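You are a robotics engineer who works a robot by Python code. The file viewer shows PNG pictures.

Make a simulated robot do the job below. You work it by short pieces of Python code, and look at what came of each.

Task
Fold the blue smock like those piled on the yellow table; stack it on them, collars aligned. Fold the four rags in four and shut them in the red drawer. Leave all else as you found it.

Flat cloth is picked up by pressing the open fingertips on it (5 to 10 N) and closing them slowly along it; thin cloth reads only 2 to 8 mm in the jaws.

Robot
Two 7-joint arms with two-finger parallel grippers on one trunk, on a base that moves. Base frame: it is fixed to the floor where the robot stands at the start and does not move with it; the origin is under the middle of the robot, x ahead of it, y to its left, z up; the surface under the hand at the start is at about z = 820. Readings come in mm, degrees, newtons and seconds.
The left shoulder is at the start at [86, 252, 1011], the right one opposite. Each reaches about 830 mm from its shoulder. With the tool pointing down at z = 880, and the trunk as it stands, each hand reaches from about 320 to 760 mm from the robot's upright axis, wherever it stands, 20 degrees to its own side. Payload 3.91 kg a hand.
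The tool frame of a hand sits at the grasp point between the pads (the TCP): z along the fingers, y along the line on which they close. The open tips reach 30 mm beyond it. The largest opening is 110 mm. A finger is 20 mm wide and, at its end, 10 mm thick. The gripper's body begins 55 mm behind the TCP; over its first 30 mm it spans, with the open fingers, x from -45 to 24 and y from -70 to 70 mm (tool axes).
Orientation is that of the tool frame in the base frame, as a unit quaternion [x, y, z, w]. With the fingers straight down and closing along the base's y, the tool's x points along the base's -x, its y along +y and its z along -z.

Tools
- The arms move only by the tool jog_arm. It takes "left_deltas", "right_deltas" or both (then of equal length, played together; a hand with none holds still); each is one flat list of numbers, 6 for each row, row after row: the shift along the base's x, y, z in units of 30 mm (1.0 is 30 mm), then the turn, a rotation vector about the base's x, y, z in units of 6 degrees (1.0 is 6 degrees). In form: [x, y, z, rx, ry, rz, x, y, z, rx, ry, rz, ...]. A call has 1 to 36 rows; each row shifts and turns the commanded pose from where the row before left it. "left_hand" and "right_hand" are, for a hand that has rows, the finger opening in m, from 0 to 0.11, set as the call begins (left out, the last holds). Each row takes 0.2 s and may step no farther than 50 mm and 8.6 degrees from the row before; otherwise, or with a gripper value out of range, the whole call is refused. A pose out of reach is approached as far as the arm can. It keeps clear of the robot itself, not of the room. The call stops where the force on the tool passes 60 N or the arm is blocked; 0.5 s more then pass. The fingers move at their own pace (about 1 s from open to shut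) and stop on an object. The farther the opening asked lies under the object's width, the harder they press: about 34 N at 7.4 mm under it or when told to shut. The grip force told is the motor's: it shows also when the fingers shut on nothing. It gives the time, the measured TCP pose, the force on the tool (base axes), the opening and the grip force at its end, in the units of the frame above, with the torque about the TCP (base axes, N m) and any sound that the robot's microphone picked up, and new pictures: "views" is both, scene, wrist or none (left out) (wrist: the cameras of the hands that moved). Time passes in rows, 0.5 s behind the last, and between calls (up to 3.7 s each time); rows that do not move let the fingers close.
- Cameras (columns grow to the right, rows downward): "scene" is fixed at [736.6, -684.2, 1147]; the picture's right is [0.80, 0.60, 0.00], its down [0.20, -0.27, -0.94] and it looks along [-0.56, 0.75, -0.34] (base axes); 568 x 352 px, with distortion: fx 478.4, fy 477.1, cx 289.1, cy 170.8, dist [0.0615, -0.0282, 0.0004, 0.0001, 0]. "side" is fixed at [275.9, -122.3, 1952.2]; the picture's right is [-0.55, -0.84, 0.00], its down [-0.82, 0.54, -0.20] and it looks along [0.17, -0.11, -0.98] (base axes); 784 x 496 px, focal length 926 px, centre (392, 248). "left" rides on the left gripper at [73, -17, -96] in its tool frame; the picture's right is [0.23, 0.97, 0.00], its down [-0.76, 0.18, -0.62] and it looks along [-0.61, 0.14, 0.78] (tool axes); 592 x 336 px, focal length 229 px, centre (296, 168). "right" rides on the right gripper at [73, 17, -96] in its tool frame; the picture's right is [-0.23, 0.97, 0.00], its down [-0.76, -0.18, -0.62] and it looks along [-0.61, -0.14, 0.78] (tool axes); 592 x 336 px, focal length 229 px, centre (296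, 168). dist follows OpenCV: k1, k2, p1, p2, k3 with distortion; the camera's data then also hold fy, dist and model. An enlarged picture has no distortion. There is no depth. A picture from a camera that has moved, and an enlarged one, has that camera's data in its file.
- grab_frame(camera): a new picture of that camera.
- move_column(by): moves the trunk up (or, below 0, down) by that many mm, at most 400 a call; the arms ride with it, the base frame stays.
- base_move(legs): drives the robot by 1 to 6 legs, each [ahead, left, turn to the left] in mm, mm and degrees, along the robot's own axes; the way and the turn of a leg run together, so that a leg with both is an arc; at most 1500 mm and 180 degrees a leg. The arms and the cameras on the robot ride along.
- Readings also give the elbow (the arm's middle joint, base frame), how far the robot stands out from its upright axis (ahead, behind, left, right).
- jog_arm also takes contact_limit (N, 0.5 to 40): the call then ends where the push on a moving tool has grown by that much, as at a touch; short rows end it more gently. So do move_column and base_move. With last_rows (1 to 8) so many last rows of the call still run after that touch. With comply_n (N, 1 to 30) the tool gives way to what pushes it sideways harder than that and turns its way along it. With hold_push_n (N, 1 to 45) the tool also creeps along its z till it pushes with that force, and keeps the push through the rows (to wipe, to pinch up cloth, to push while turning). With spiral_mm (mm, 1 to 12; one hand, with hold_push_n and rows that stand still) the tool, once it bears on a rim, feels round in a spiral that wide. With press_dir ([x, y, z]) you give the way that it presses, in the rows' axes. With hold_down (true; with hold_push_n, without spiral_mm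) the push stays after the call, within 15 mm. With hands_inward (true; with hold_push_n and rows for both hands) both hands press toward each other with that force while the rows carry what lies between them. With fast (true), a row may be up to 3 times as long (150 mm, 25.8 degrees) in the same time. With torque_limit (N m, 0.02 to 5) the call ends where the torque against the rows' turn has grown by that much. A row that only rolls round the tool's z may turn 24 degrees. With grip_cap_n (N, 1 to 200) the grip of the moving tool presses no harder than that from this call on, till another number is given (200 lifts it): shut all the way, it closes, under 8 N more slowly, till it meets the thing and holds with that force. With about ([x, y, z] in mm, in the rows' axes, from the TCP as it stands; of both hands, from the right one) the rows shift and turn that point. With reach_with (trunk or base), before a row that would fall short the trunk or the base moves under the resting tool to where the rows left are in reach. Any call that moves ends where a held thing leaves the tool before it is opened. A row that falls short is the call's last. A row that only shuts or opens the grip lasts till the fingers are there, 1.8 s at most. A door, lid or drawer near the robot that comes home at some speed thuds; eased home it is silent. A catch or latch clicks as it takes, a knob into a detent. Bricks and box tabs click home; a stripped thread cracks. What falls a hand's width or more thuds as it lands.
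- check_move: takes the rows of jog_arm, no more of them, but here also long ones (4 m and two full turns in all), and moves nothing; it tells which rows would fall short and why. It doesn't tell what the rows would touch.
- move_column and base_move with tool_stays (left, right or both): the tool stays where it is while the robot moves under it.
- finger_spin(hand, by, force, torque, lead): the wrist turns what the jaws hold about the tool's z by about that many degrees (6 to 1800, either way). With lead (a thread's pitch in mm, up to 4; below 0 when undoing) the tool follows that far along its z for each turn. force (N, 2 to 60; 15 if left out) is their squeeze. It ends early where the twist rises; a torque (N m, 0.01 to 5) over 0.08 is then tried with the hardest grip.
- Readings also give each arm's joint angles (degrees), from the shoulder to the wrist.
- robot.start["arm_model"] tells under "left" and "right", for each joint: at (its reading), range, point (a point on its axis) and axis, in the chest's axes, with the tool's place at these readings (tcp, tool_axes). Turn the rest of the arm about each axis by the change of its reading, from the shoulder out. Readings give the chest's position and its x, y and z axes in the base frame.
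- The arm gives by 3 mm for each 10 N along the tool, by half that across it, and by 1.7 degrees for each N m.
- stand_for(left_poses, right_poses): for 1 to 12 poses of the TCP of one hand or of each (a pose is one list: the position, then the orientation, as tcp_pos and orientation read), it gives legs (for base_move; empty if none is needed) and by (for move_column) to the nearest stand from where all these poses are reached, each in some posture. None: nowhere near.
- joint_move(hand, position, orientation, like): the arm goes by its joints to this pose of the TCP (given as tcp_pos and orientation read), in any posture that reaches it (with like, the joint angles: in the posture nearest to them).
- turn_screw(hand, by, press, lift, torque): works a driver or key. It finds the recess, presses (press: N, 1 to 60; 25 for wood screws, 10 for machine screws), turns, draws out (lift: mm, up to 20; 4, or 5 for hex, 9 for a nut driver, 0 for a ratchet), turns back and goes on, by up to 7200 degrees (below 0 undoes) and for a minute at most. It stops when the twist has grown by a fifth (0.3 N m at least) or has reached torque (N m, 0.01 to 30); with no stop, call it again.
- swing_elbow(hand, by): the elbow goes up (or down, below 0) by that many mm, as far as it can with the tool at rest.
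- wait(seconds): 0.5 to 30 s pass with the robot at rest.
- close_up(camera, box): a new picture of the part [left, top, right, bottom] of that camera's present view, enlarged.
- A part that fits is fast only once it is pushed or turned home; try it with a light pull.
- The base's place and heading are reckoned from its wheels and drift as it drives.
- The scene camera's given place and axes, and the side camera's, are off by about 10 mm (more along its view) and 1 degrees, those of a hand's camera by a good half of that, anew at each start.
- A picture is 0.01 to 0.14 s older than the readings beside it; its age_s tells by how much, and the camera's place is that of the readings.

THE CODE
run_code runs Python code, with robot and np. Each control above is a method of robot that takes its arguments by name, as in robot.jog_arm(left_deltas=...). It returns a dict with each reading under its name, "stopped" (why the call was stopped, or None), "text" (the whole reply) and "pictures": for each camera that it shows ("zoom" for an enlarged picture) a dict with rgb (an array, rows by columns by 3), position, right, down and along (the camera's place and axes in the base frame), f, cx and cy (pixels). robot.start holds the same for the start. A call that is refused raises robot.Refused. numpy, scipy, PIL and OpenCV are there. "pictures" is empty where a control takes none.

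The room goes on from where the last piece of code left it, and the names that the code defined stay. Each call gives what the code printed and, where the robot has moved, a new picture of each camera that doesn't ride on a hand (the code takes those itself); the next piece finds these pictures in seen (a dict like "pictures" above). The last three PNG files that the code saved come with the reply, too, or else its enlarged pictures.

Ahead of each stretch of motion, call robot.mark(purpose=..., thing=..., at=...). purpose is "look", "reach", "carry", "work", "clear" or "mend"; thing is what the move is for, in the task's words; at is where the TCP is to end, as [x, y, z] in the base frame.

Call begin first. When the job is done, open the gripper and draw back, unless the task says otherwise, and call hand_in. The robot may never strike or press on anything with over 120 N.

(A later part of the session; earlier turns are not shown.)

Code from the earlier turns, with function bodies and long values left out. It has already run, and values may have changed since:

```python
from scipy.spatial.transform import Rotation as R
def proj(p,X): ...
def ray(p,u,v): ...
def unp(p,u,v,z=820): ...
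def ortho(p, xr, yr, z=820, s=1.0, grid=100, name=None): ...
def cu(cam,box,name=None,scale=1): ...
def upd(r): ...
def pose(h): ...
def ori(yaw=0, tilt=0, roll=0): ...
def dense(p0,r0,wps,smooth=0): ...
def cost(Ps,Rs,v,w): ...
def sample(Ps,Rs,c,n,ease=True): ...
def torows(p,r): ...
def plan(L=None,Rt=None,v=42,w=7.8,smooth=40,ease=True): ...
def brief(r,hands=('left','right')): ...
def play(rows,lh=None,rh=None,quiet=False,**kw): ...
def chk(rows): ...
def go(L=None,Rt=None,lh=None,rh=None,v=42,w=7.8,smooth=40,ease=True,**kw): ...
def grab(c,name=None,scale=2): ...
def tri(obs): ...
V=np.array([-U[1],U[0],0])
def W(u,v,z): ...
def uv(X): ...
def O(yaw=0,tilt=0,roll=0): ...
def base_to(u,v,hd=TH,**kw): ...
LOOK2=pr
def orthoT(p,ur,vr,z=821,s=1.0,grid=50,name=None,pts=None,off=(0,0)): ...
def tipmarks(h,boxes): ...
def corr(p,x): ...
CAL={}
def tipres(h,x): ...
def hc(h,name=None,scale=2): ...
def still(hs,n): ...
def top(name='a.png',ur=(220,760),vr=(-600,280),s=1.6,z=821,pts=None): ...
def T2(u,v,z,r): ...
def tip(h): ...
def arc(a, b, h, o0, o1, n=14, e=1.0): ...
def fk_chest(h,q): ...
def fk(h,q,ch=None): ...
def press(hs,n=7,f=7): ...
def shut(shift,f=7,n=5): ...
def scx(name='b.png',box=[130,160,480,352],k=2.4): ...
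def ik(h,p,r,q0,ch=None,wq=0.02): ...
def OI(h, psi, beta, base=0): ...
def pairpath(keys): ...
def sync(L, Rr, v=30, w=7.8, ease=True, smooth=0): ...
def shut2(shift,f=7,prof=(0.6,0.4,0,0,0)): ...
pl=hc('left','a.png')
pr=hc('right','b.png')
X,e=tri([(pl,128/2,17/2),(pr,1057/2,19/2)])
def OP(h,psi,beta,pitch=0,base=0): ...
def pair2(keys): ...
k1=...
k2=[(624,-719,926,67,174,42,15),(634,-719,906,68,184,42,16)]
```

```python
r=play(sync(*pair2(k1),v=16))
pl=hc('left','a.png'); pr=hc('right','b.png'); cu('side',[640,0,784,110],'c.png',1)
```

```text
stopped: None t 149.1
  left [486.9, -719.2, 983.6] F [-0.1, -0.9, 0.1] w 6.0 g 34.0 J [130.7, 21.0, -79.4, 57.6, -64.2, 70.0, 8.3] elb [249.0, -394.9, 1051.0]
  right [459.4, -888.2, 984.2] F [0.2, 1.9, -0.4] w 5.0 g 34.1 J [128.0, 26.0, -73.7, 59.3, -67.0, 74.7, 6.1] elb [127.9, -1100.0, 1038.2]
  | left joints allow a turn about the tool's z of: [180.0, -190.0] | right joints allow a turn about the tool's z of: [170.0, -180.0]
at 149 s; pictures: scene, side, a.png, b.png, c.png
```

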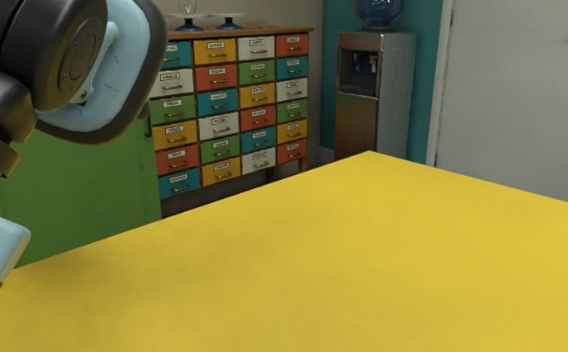

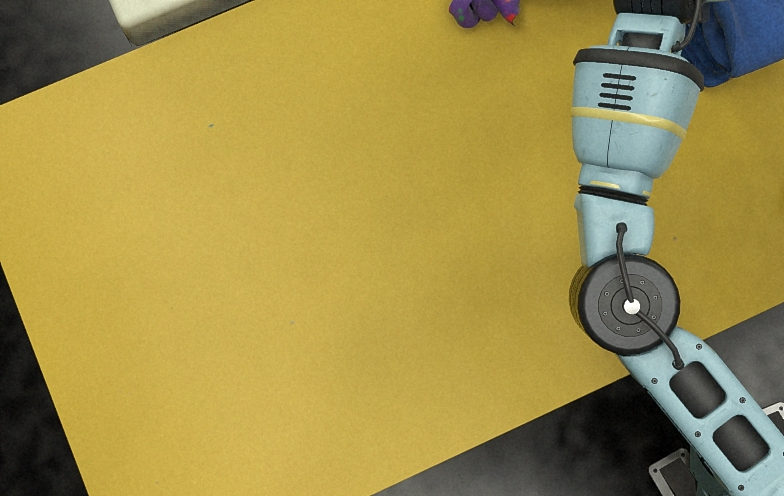

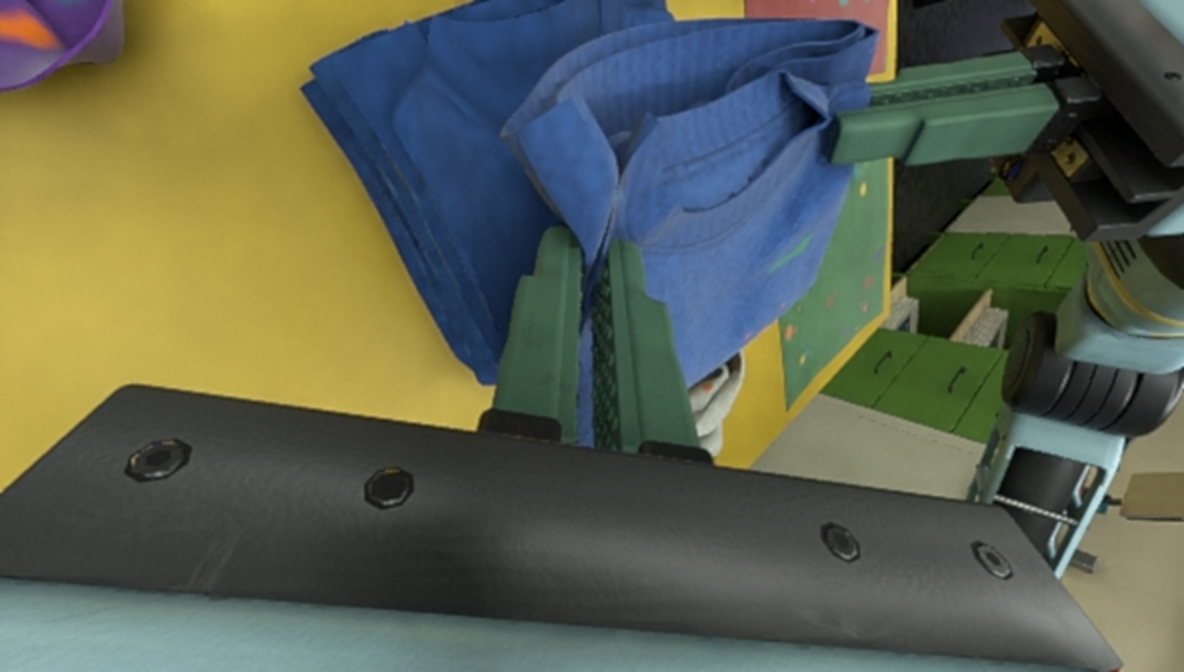

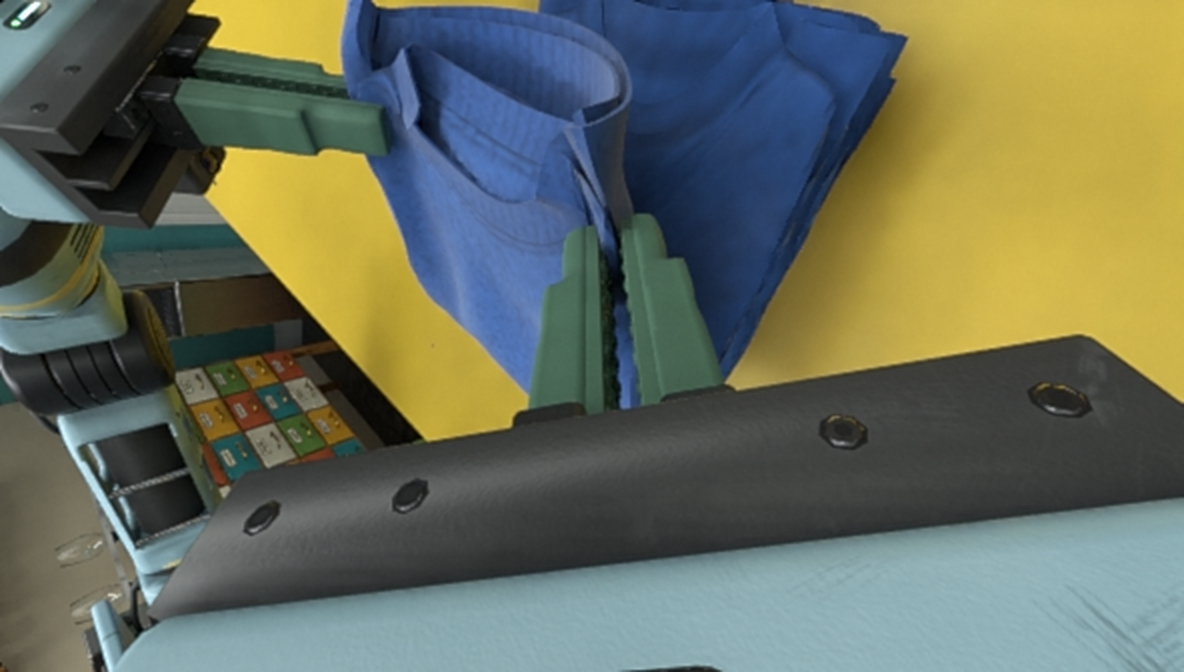

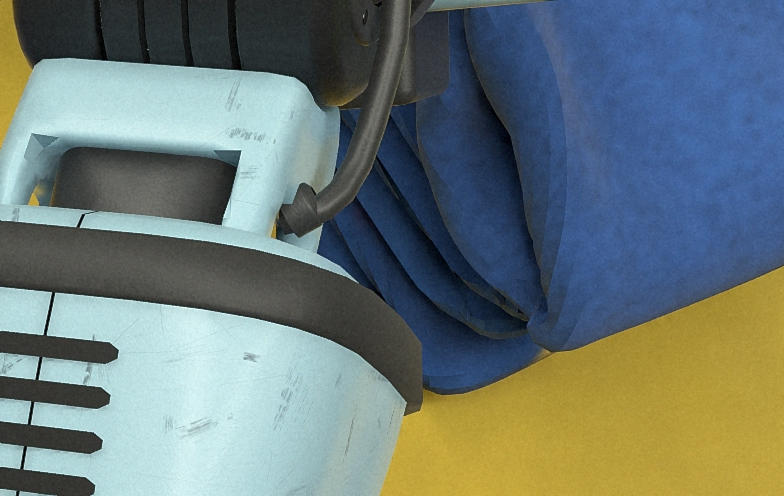

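```python
r=play(sync(*pair2([(626,-719,930,68,174,44,15),(637,-719,908,70,184,47,15)]),v=12))
pl=hc('left','a.png'); pr=hc('right','b.png'); cu('side',[640,0,784,110],'c.png',1)
```

```text
stopped: None t 151.3
  left [525.2, -718.2, 928.7] F [-0.9, -1.5, 0.7] w 6.0 g 34.1 J [124.5, 17.3, -78.7, 45.8, -60.2, 66.1, 19.7] elb [253.0, -416.1, 1017.1]
  right [497.3, -899.9, 927.8] F [-0.3, 2.7, -0.3] w 5.0 g 33.2 J [122.4, 21.5, -73.1, 46.1, -63.2, 70.6, 17.1] elb [141.0, -1077.2, 1008.0]
  | left joints allow a turn about the tool's z of: [190.0, -160.0] | right joints allow a turn about the tool's z of: [160.0, -190.0]
at 151 s; pictures: scene, side, a.png, b.png, c.png
```

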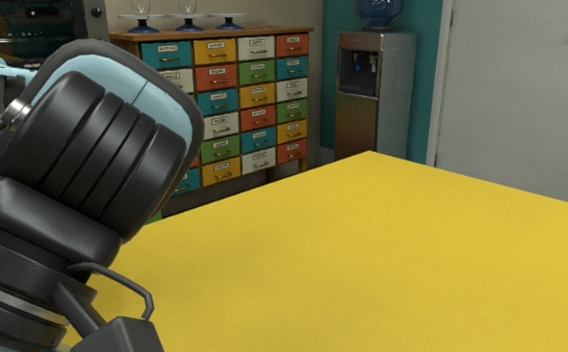

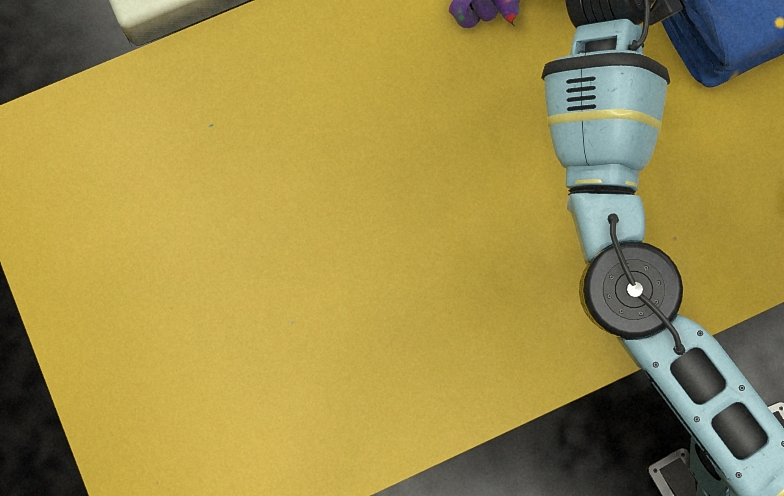

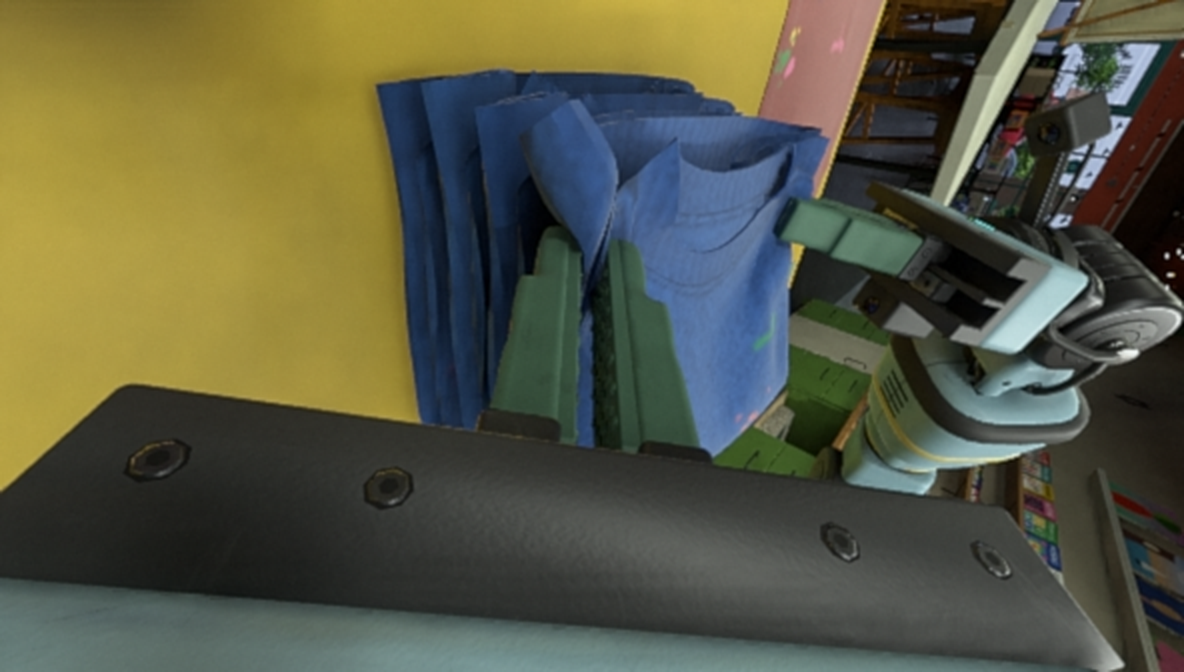

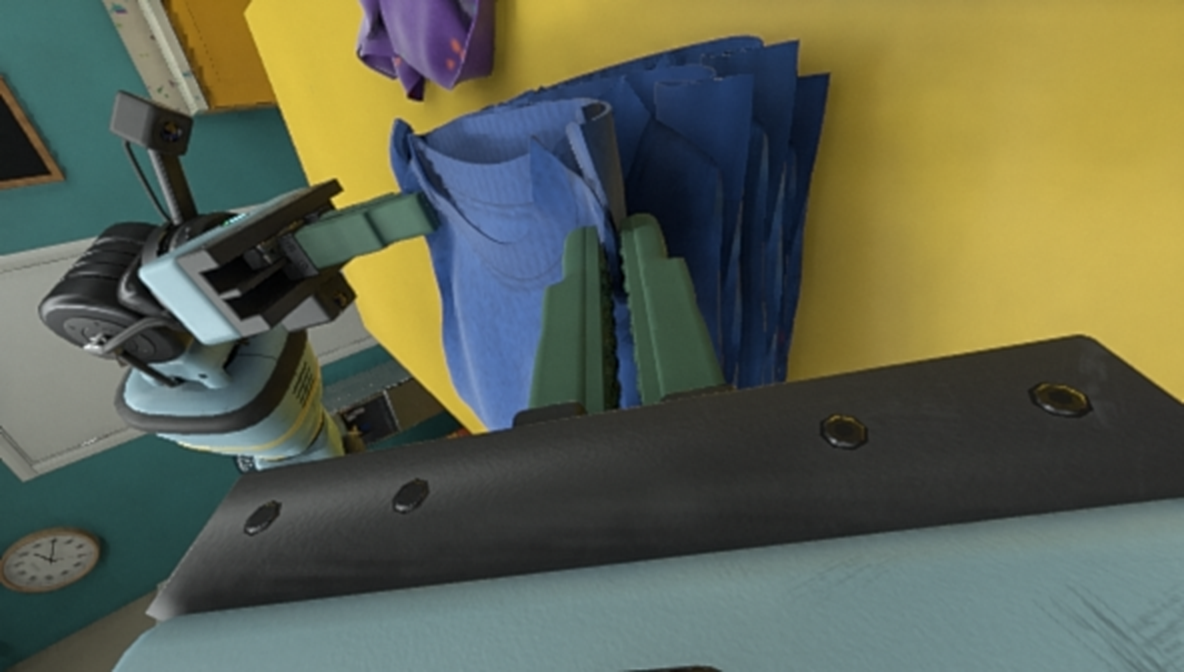

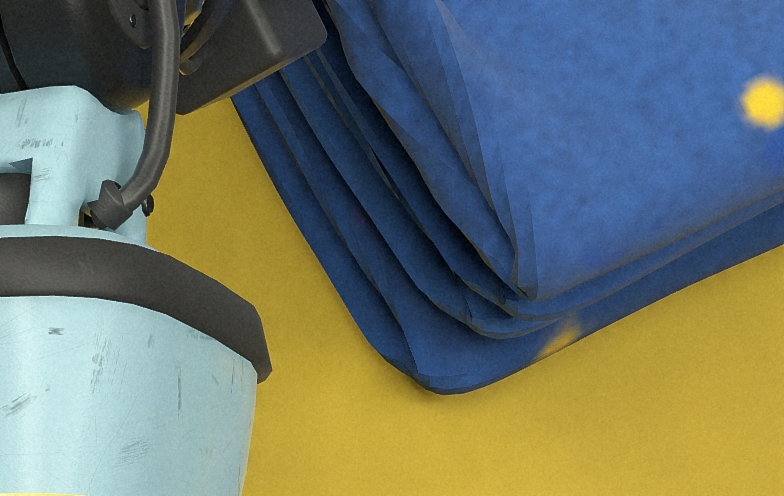

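```python
r=play(sync([T2(634,-654,905,OP('left',184,48,15))],[T2(634,-796,900,OP('right',-184,48,15))],v=5))
robot.mark(purpose='clear',thing='blue smock on the pile',at=list(W(560,-520,1030)))
r=play(sync([T2(634,-645,904,OP('left',184,48,15)),T2(634,-618,901,OP('left',184,48,15))],[T2(634,-805,899,OP('right',-184,48,15)),T2(634,-832,896,OP('right',-184,48,15))],v=6,ease=False),lh=16,rh=16)
r=play(sync([T2(625,-600,935,OP('left',175,42,12)),T2(560,-590,1020,OP('left',120,28,0))],[T2(625,-850,930,OP('right',-175,42,12)),T2(560,-850,1020,OP('right',-120,28,0))],v=30))
pl=hc('left','a.png'); pr=hc('right','b.png')
orthoT(pr,(450,730),(-860,-590),z=905,s=3.5,grid=25,name='c.png');
```

```text
stopped: None t 152.5
  left [522.2, -721.2, 924.9] F [0.1, -1.3, 2.1] w 6.0 g 33.9 J [123.6, 17.7, -78.2, 47.0, -59.8, 65.2, 19.6] elb [252.0, -413.9, 1011.9]
  right [492.7, -905.6, 920.5] F [0.4, 4.1, 0.5] w 5.0 g 33.8 J [120.8, 23.5, -72.4, 48.7, -62.8, 69.4, 16.6] elb [134.8, -1088.1, 999.9]
  | left joints allow a turn about the tool's z of: [190.0, -160.0] | right joints allow a turn about the tool's z of: [160.0, -190.0]
stopped: None t 154.8
  left [528.2, -686.6, 919.3] F [0.0, -0.1, 0.2] w 16.0 g 0.1 J [122.7, 21.4, -77.3, 47.9, -59.2, 67.0, 17.1] elb [250.0, -392.0, 1007.9]
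  right [487.7, -942.7, 914.4] F [0.1, 1.3, -0.4] w 16.0 g 0.1 J [120.3, 25.7, -71.5, 46.2, -61.8, 73.0, 12.4] elb [128.9, -1099.0, 998.1]
  | left joints allow a turn about the tool's z of: [190.0, -160.0] | right joints allow a turn about the tool's z of: [170.0, -180.0]
stopped: None t 157.4
  left [463.3, -657.9, 1046.9] F [-0.1, -0.3, 0.1] w 16.0 g 0.1 J [140.6, 18.7, -80.6, 48.5, -64.7, 94.6, -23.1] elb [239.2, -406.1, 1105.8]
  right [418.0, -941.9, 1046.7] F [0.9, 0.6, 0.0] w 16.0 g 0.1 J [138.7, 23.6, -76.0, 49.1, -67.8, 98.8, -26.6] elb [124.9, -1086.0, 1096.1]
  | left joints allow a turn about the tool's z of: [150.0, -200.0] | right joints allow a turn about the tool's z of: [200.0, -140.0]
at 157 s; pictures: scene, side, a.png, b.png, c.png
```

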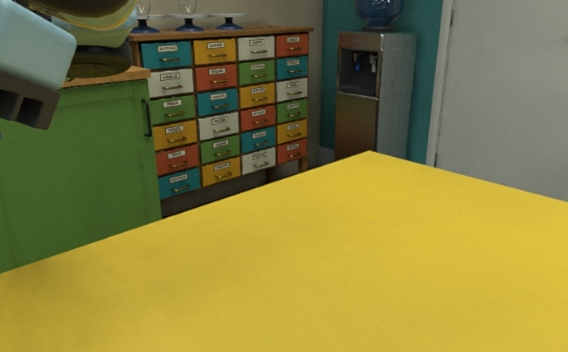

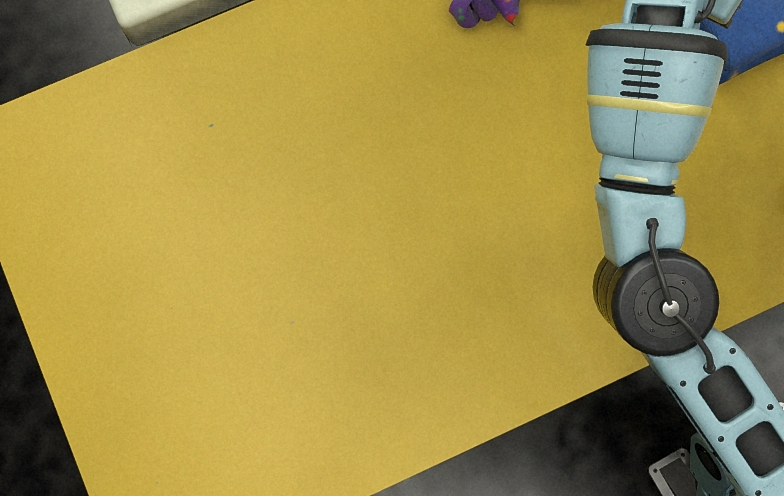

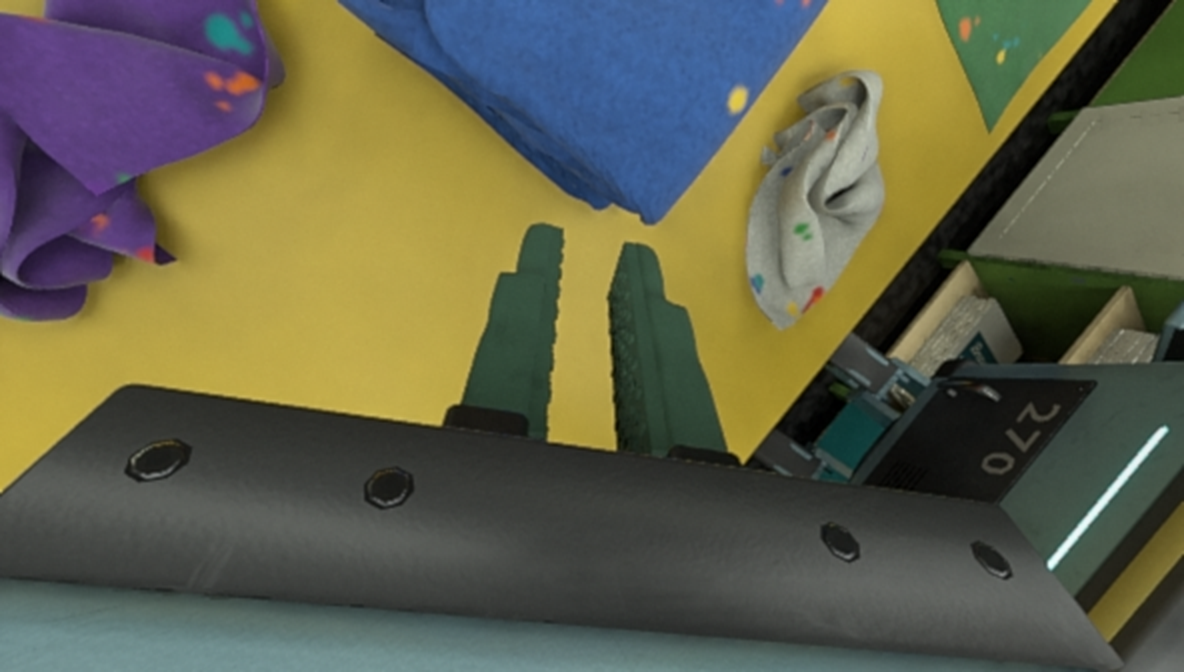

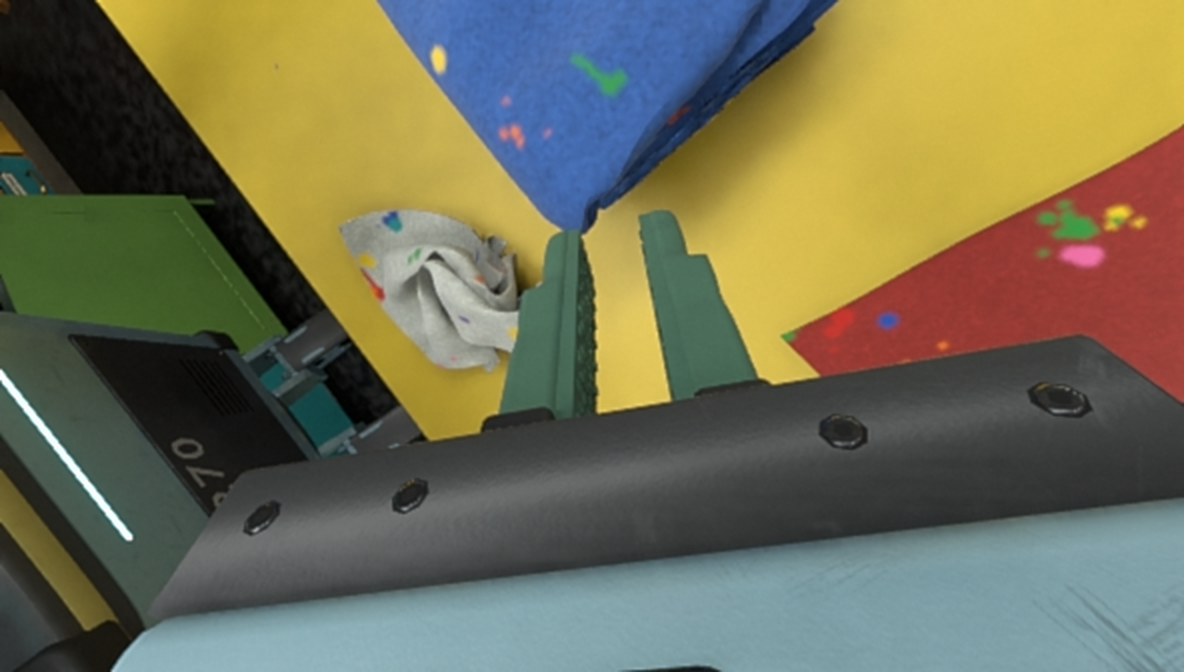

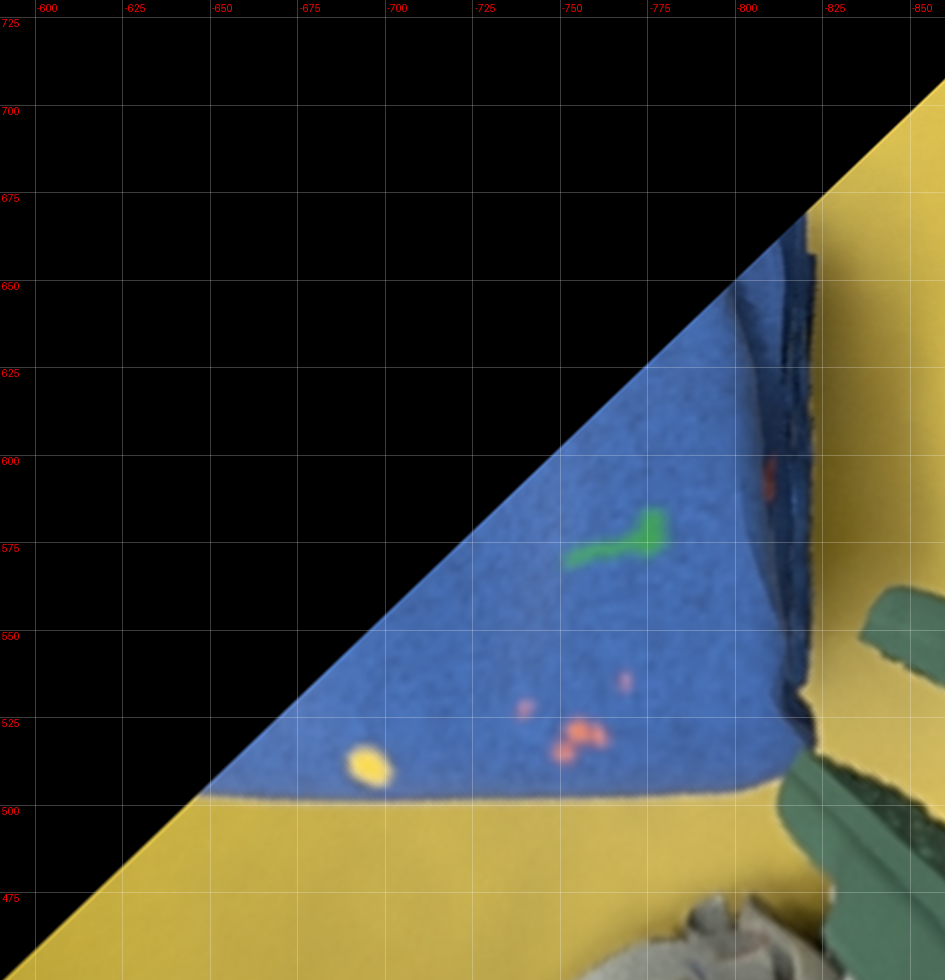

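```python
for nm,p,pts in(('L',pl,[(1050,120),(945,258),(1172,5),(890,350)]),('R',pr,[(212,202),(185,200),(290,330)])):
    for a in pts: print(nm,a,uv(unp(p,a[0]/2,a[1]/2,0)),uv(unp(p,a[0]/2,a[1]/2,100)))
sc=grab('scene')
for z in(850,900,950): print(z,uv(unp(sc,150,72,z)),uv(unp(sc,30,88,z)))
print(uv(unp(LOOK2,155/2,540/2,0)),uv(unp(LOOK2,55/2,305/2,0)),uv(unp(LOOK2,95/2,393/2,0)))
orthoT(LOOK2,(-1200,1500),(-4000,-600),z=0,s=0.4,grid=200,name='a.png');
orthoT(pl,(-1200,400),(-2500,0),z=0,s=0.5,grid=200,name='b.png');
```

```text
L (1050, 120) [ -836.57 -2083.38     0.  ] [ -711.01 -1952.58   100.  ]
L (945, 258) [ -853.92 -1496.54     0.  ] [ -726.85 -1416.8    100.  ]
L (1172, 5) [ -960.39 -2697.54     0.  ] [ -824.06 -2513.3    100.  ]
L (890, 350) [ -928.11 -1133.92     0.  ] [ -794.58 -1085.73   100.  ]
R (212, 202) [-810.48  268.23    0.  ] [-688.16  170.29  100.  ]
R (185, 200) [-913.16  362.12    0.  ] [-781.94  256.05  100.  ]
R (290, 330) [-907.36 -232.93    0.  ] [-776.65 -287.46  100.  ]
850 [-1071.15   466.45   850.  ] [-990.53  -30.88  850.  ]
900 [-750.32  293.56  900.  ] [-683.28 -120.05  900.  ]
950 [-429.5   120.66  950.  ] [-376.02 -209.22  950.  ]
[-1064.17 -5779.89     0.  ] [ -890.55 -2731.32     0.  ] [ -918.07 -3385.77     0.  ]
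at 157 s; pictures: a.png, b.png
```

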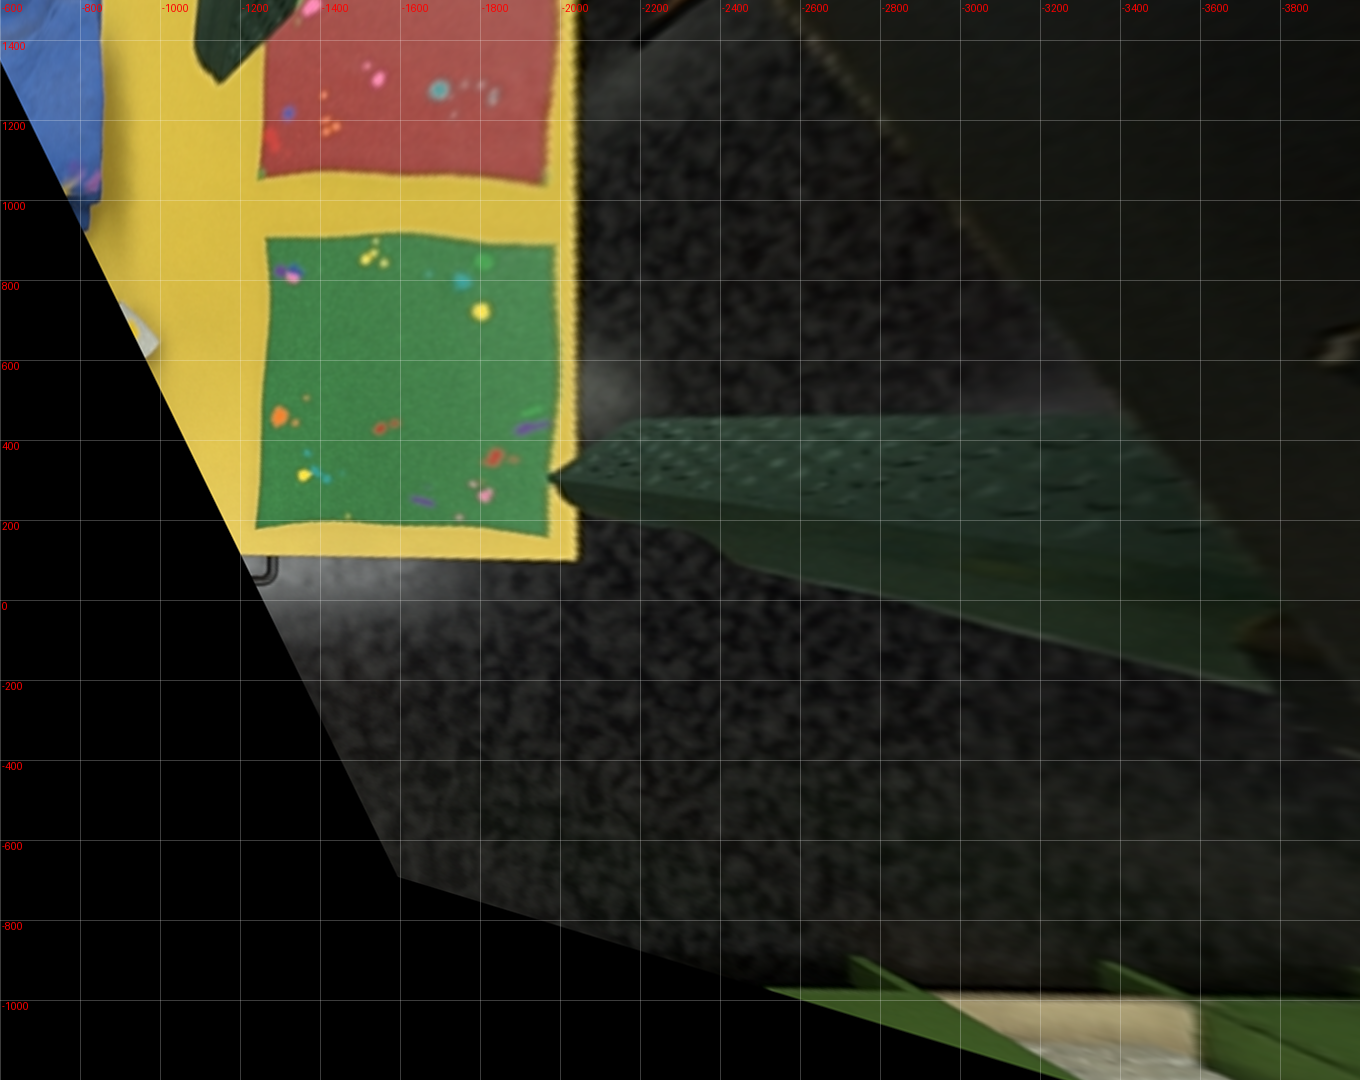

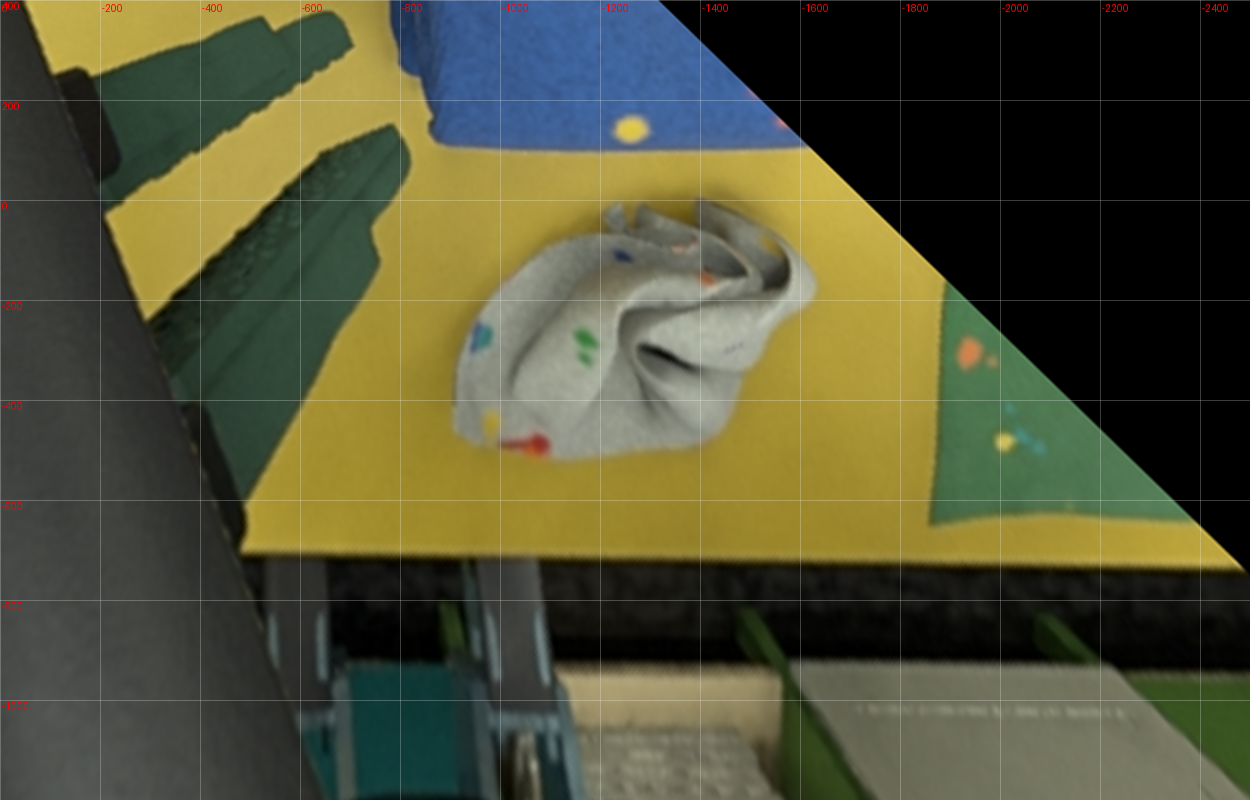

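```python
robot.mark(purpose='reach',thing='green rag',at=list(W(250,-1200,880)))
r=go(L=[T2(440,-520,1010,O(70))],Rt=[T2(545,-790,1075,O(-15,5))],lh=36,rh=36)
pr=hc('right','a.png'); orthoT(pr,(450,730),(-860,-590),z=910,s=3.5,grid=25,name='b.png'); 
zz=corr(cu('right',[250,20,500,200],'c.png',2),CAL['right'])
```

```text
stopped: None t 160.8
  left [352.6, -582.1, 1040.2] F [-0.1, -0.2, 0.1] w 36.0 g 0.1 J [149.1, 32.7, -87.7, 86.7, -69.9, 106.0, -52.9] elb [209.9, -325.2, 1135.0]
  right [412.3, -865.0, 1105.9] F [0.1, -0.3, -0.1] w 36.0 g 0.1 J [150.7, 1.6, -83.4, 34.6, -84.8, 111.7, -130.1] elb [138.1, -959.9, 1161.0]
  | left joints allow a turn about the tool's z of: [120.0, -230.0] | right joints allow a turn about the tool's z of: [300.0, -40.0]
at 161 s; pictures: scene, side, a.png, b.png, c.png
```

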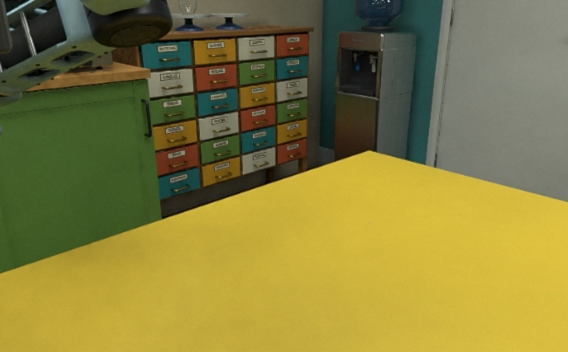

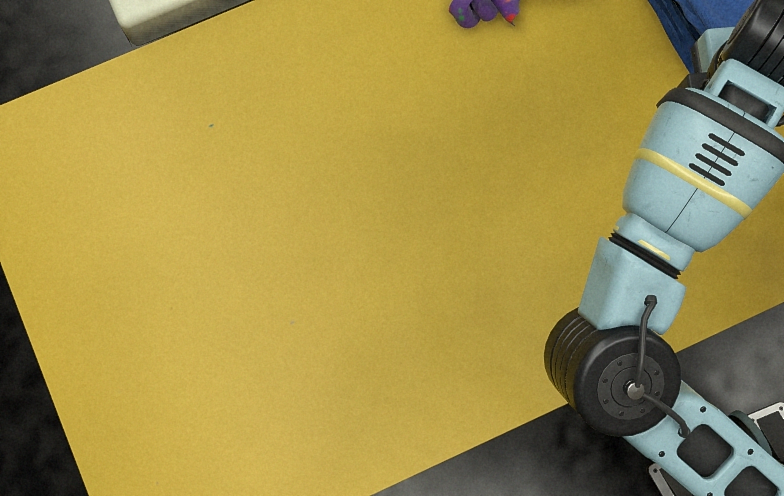

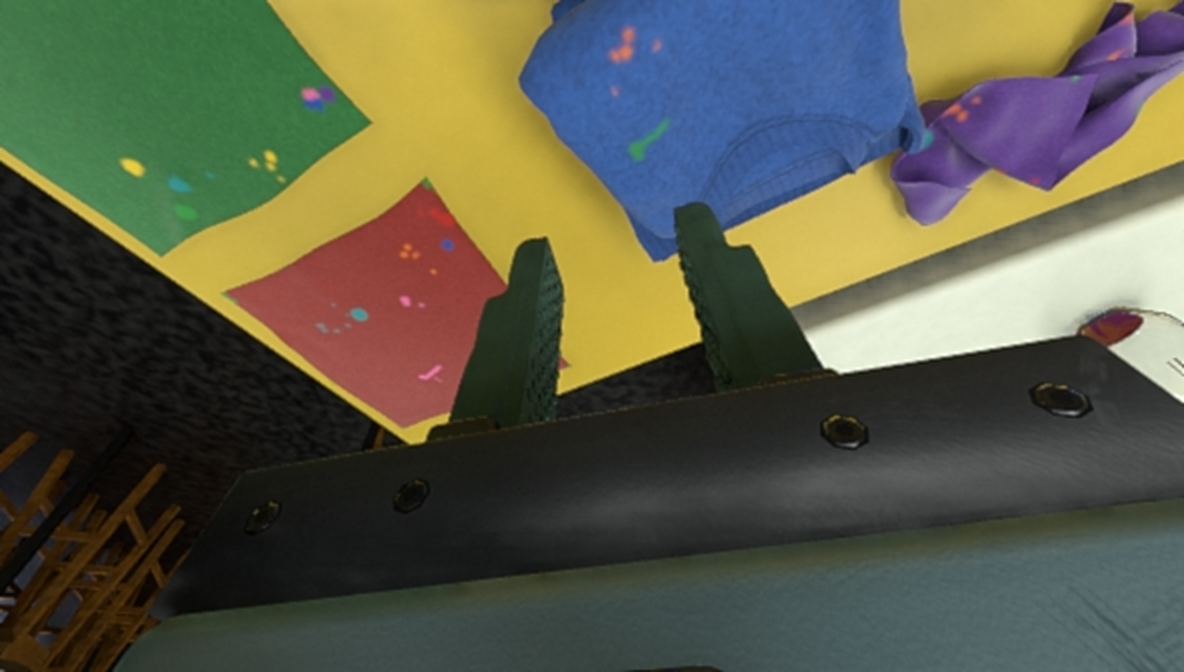

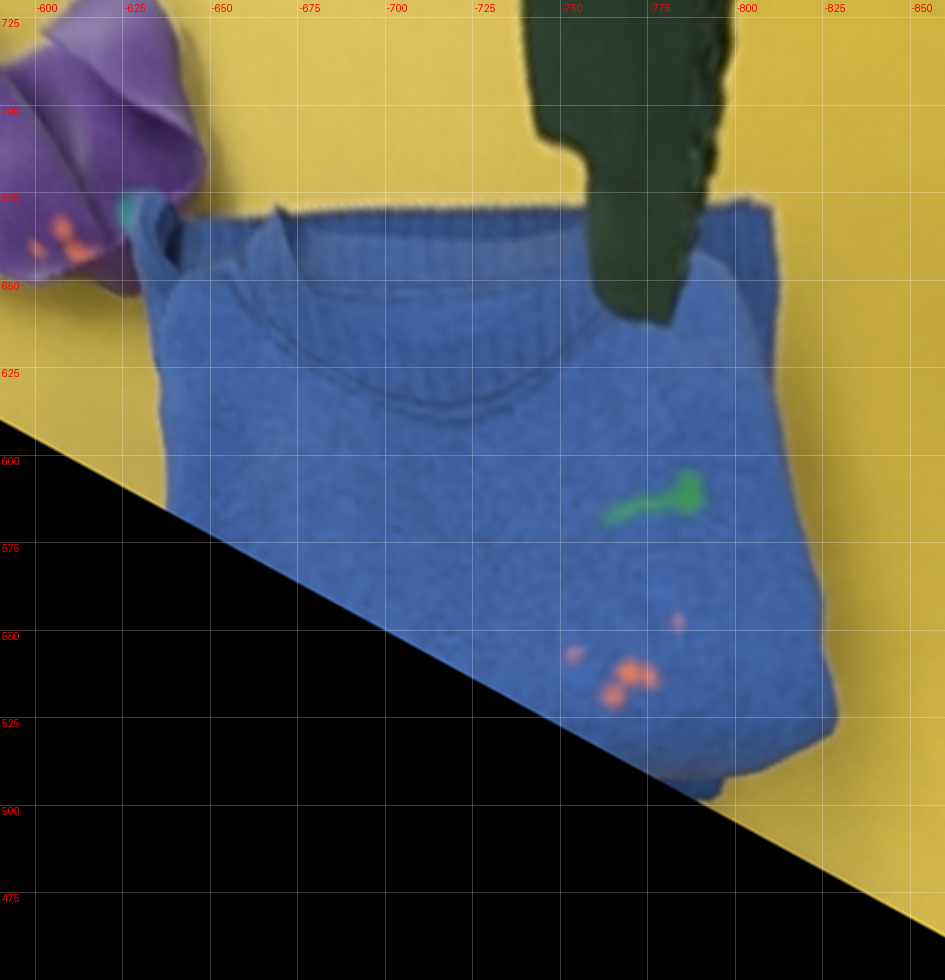

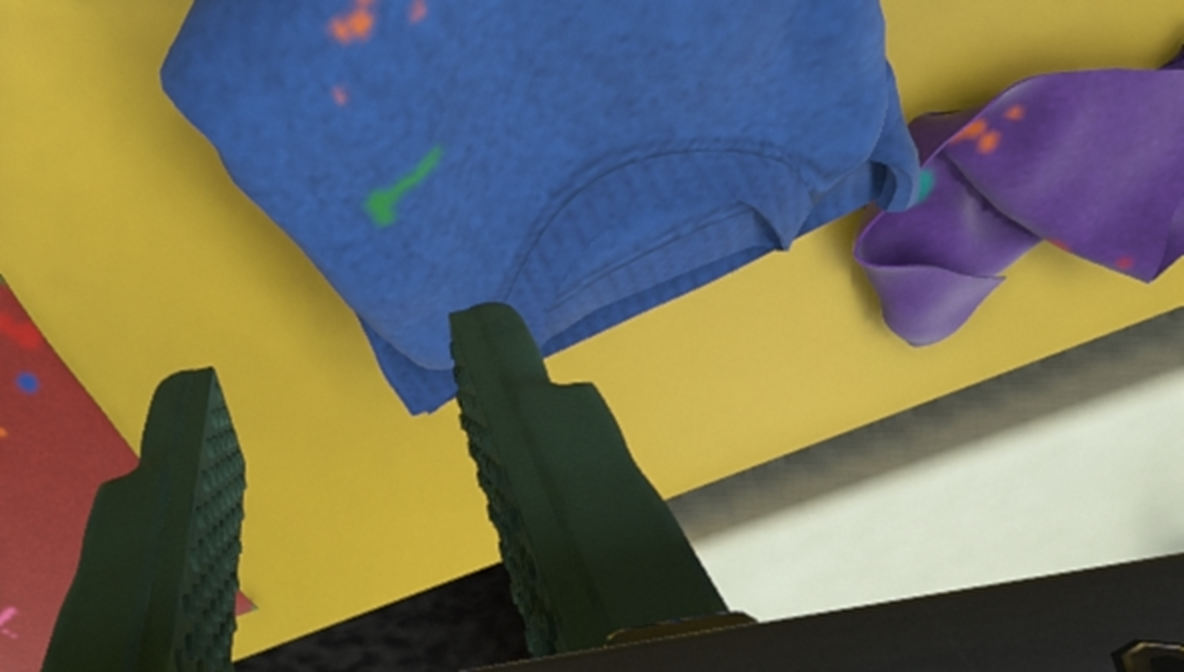

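```python
for a in[(371,122),(162,255),(426,178),(224,293),(403,427),(570,366)]: print(uv(unp(pr,a[0]/2,a[1]/2,821)))
r=go(L=[T2(315,-578,945,O(45))],Rt=[T2(420,-810,1020,O(-35)),T2(312,-815,945,O(-45))])
r=base_to(-150,-1082)
pl=hc('left','c.png'); pr=hc('right')
orthoT(pl,(100,450),(-1150,-750),z=821,s=3,grid=25,name='a.png'); orthoT(pr,(100,450),(-1400,-1000),z=821,s=3,grid=25,name='b.png');
```

```text
[ 505.64 -964.69  821.  ]
[  497.45 -1226.81   821.  ]
[ 560.12 -959.17  821.  ]
[  553.3  -1220.31   821.  ]
[  813.98 -1233.2    821.  ]
[ 821.39 -972.56  821.  ]
stopped: None t 162.9
  left [220.7, -619.0, 975.1] F [0.0, -0.3, 0.3] w 36.0 g 0.0 J [144.1, 34.8, -83.4, 117.6, -68.1, 97.7, -49.6] elb [214.8, -315.0, 1111.9]
  right [180.9, -853.2, 974.6] F [0.0, -0.1, -0.3] w 36.0 g 0.1 J [145.8, 35.4, -85.3, 118.3, -67.3, 96.2, -50.3] elb [78.1, -1141.1, 1118.9]
  | left joints allow a turn about the tool's z of: [120.0, -230.0] | right joints allow a turn about the tool's z of: [230.0, -120.0]
stopped: None t 166.9
  left [110.9, -996.0, 974.8] F [-0.3, -0.1, 0.2] w 36.0 g 0.0 J [144.0, 34.7, -83.5, 117.5, -68.1, 97.7, -49.6] elb [105.9, -692.0, 1112.1]
  right [69.9, -1229.4, 974.4] F [0.3, 0.2, -0.2] w 36.0 g 0.1 J [145.8, 35.4, -85.3, 118.2, -67.2, 96.2, -50.5] elb [-33.9, -1516.9, 1119.1]
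[-318.0, -1046.4, -9.3] [ -150.39 -1083.26     0.  ] [470.0, 320.0, 480.0, 490.0]
at 167 s; pictures: scene, side, c.png, a.png, b.png
```

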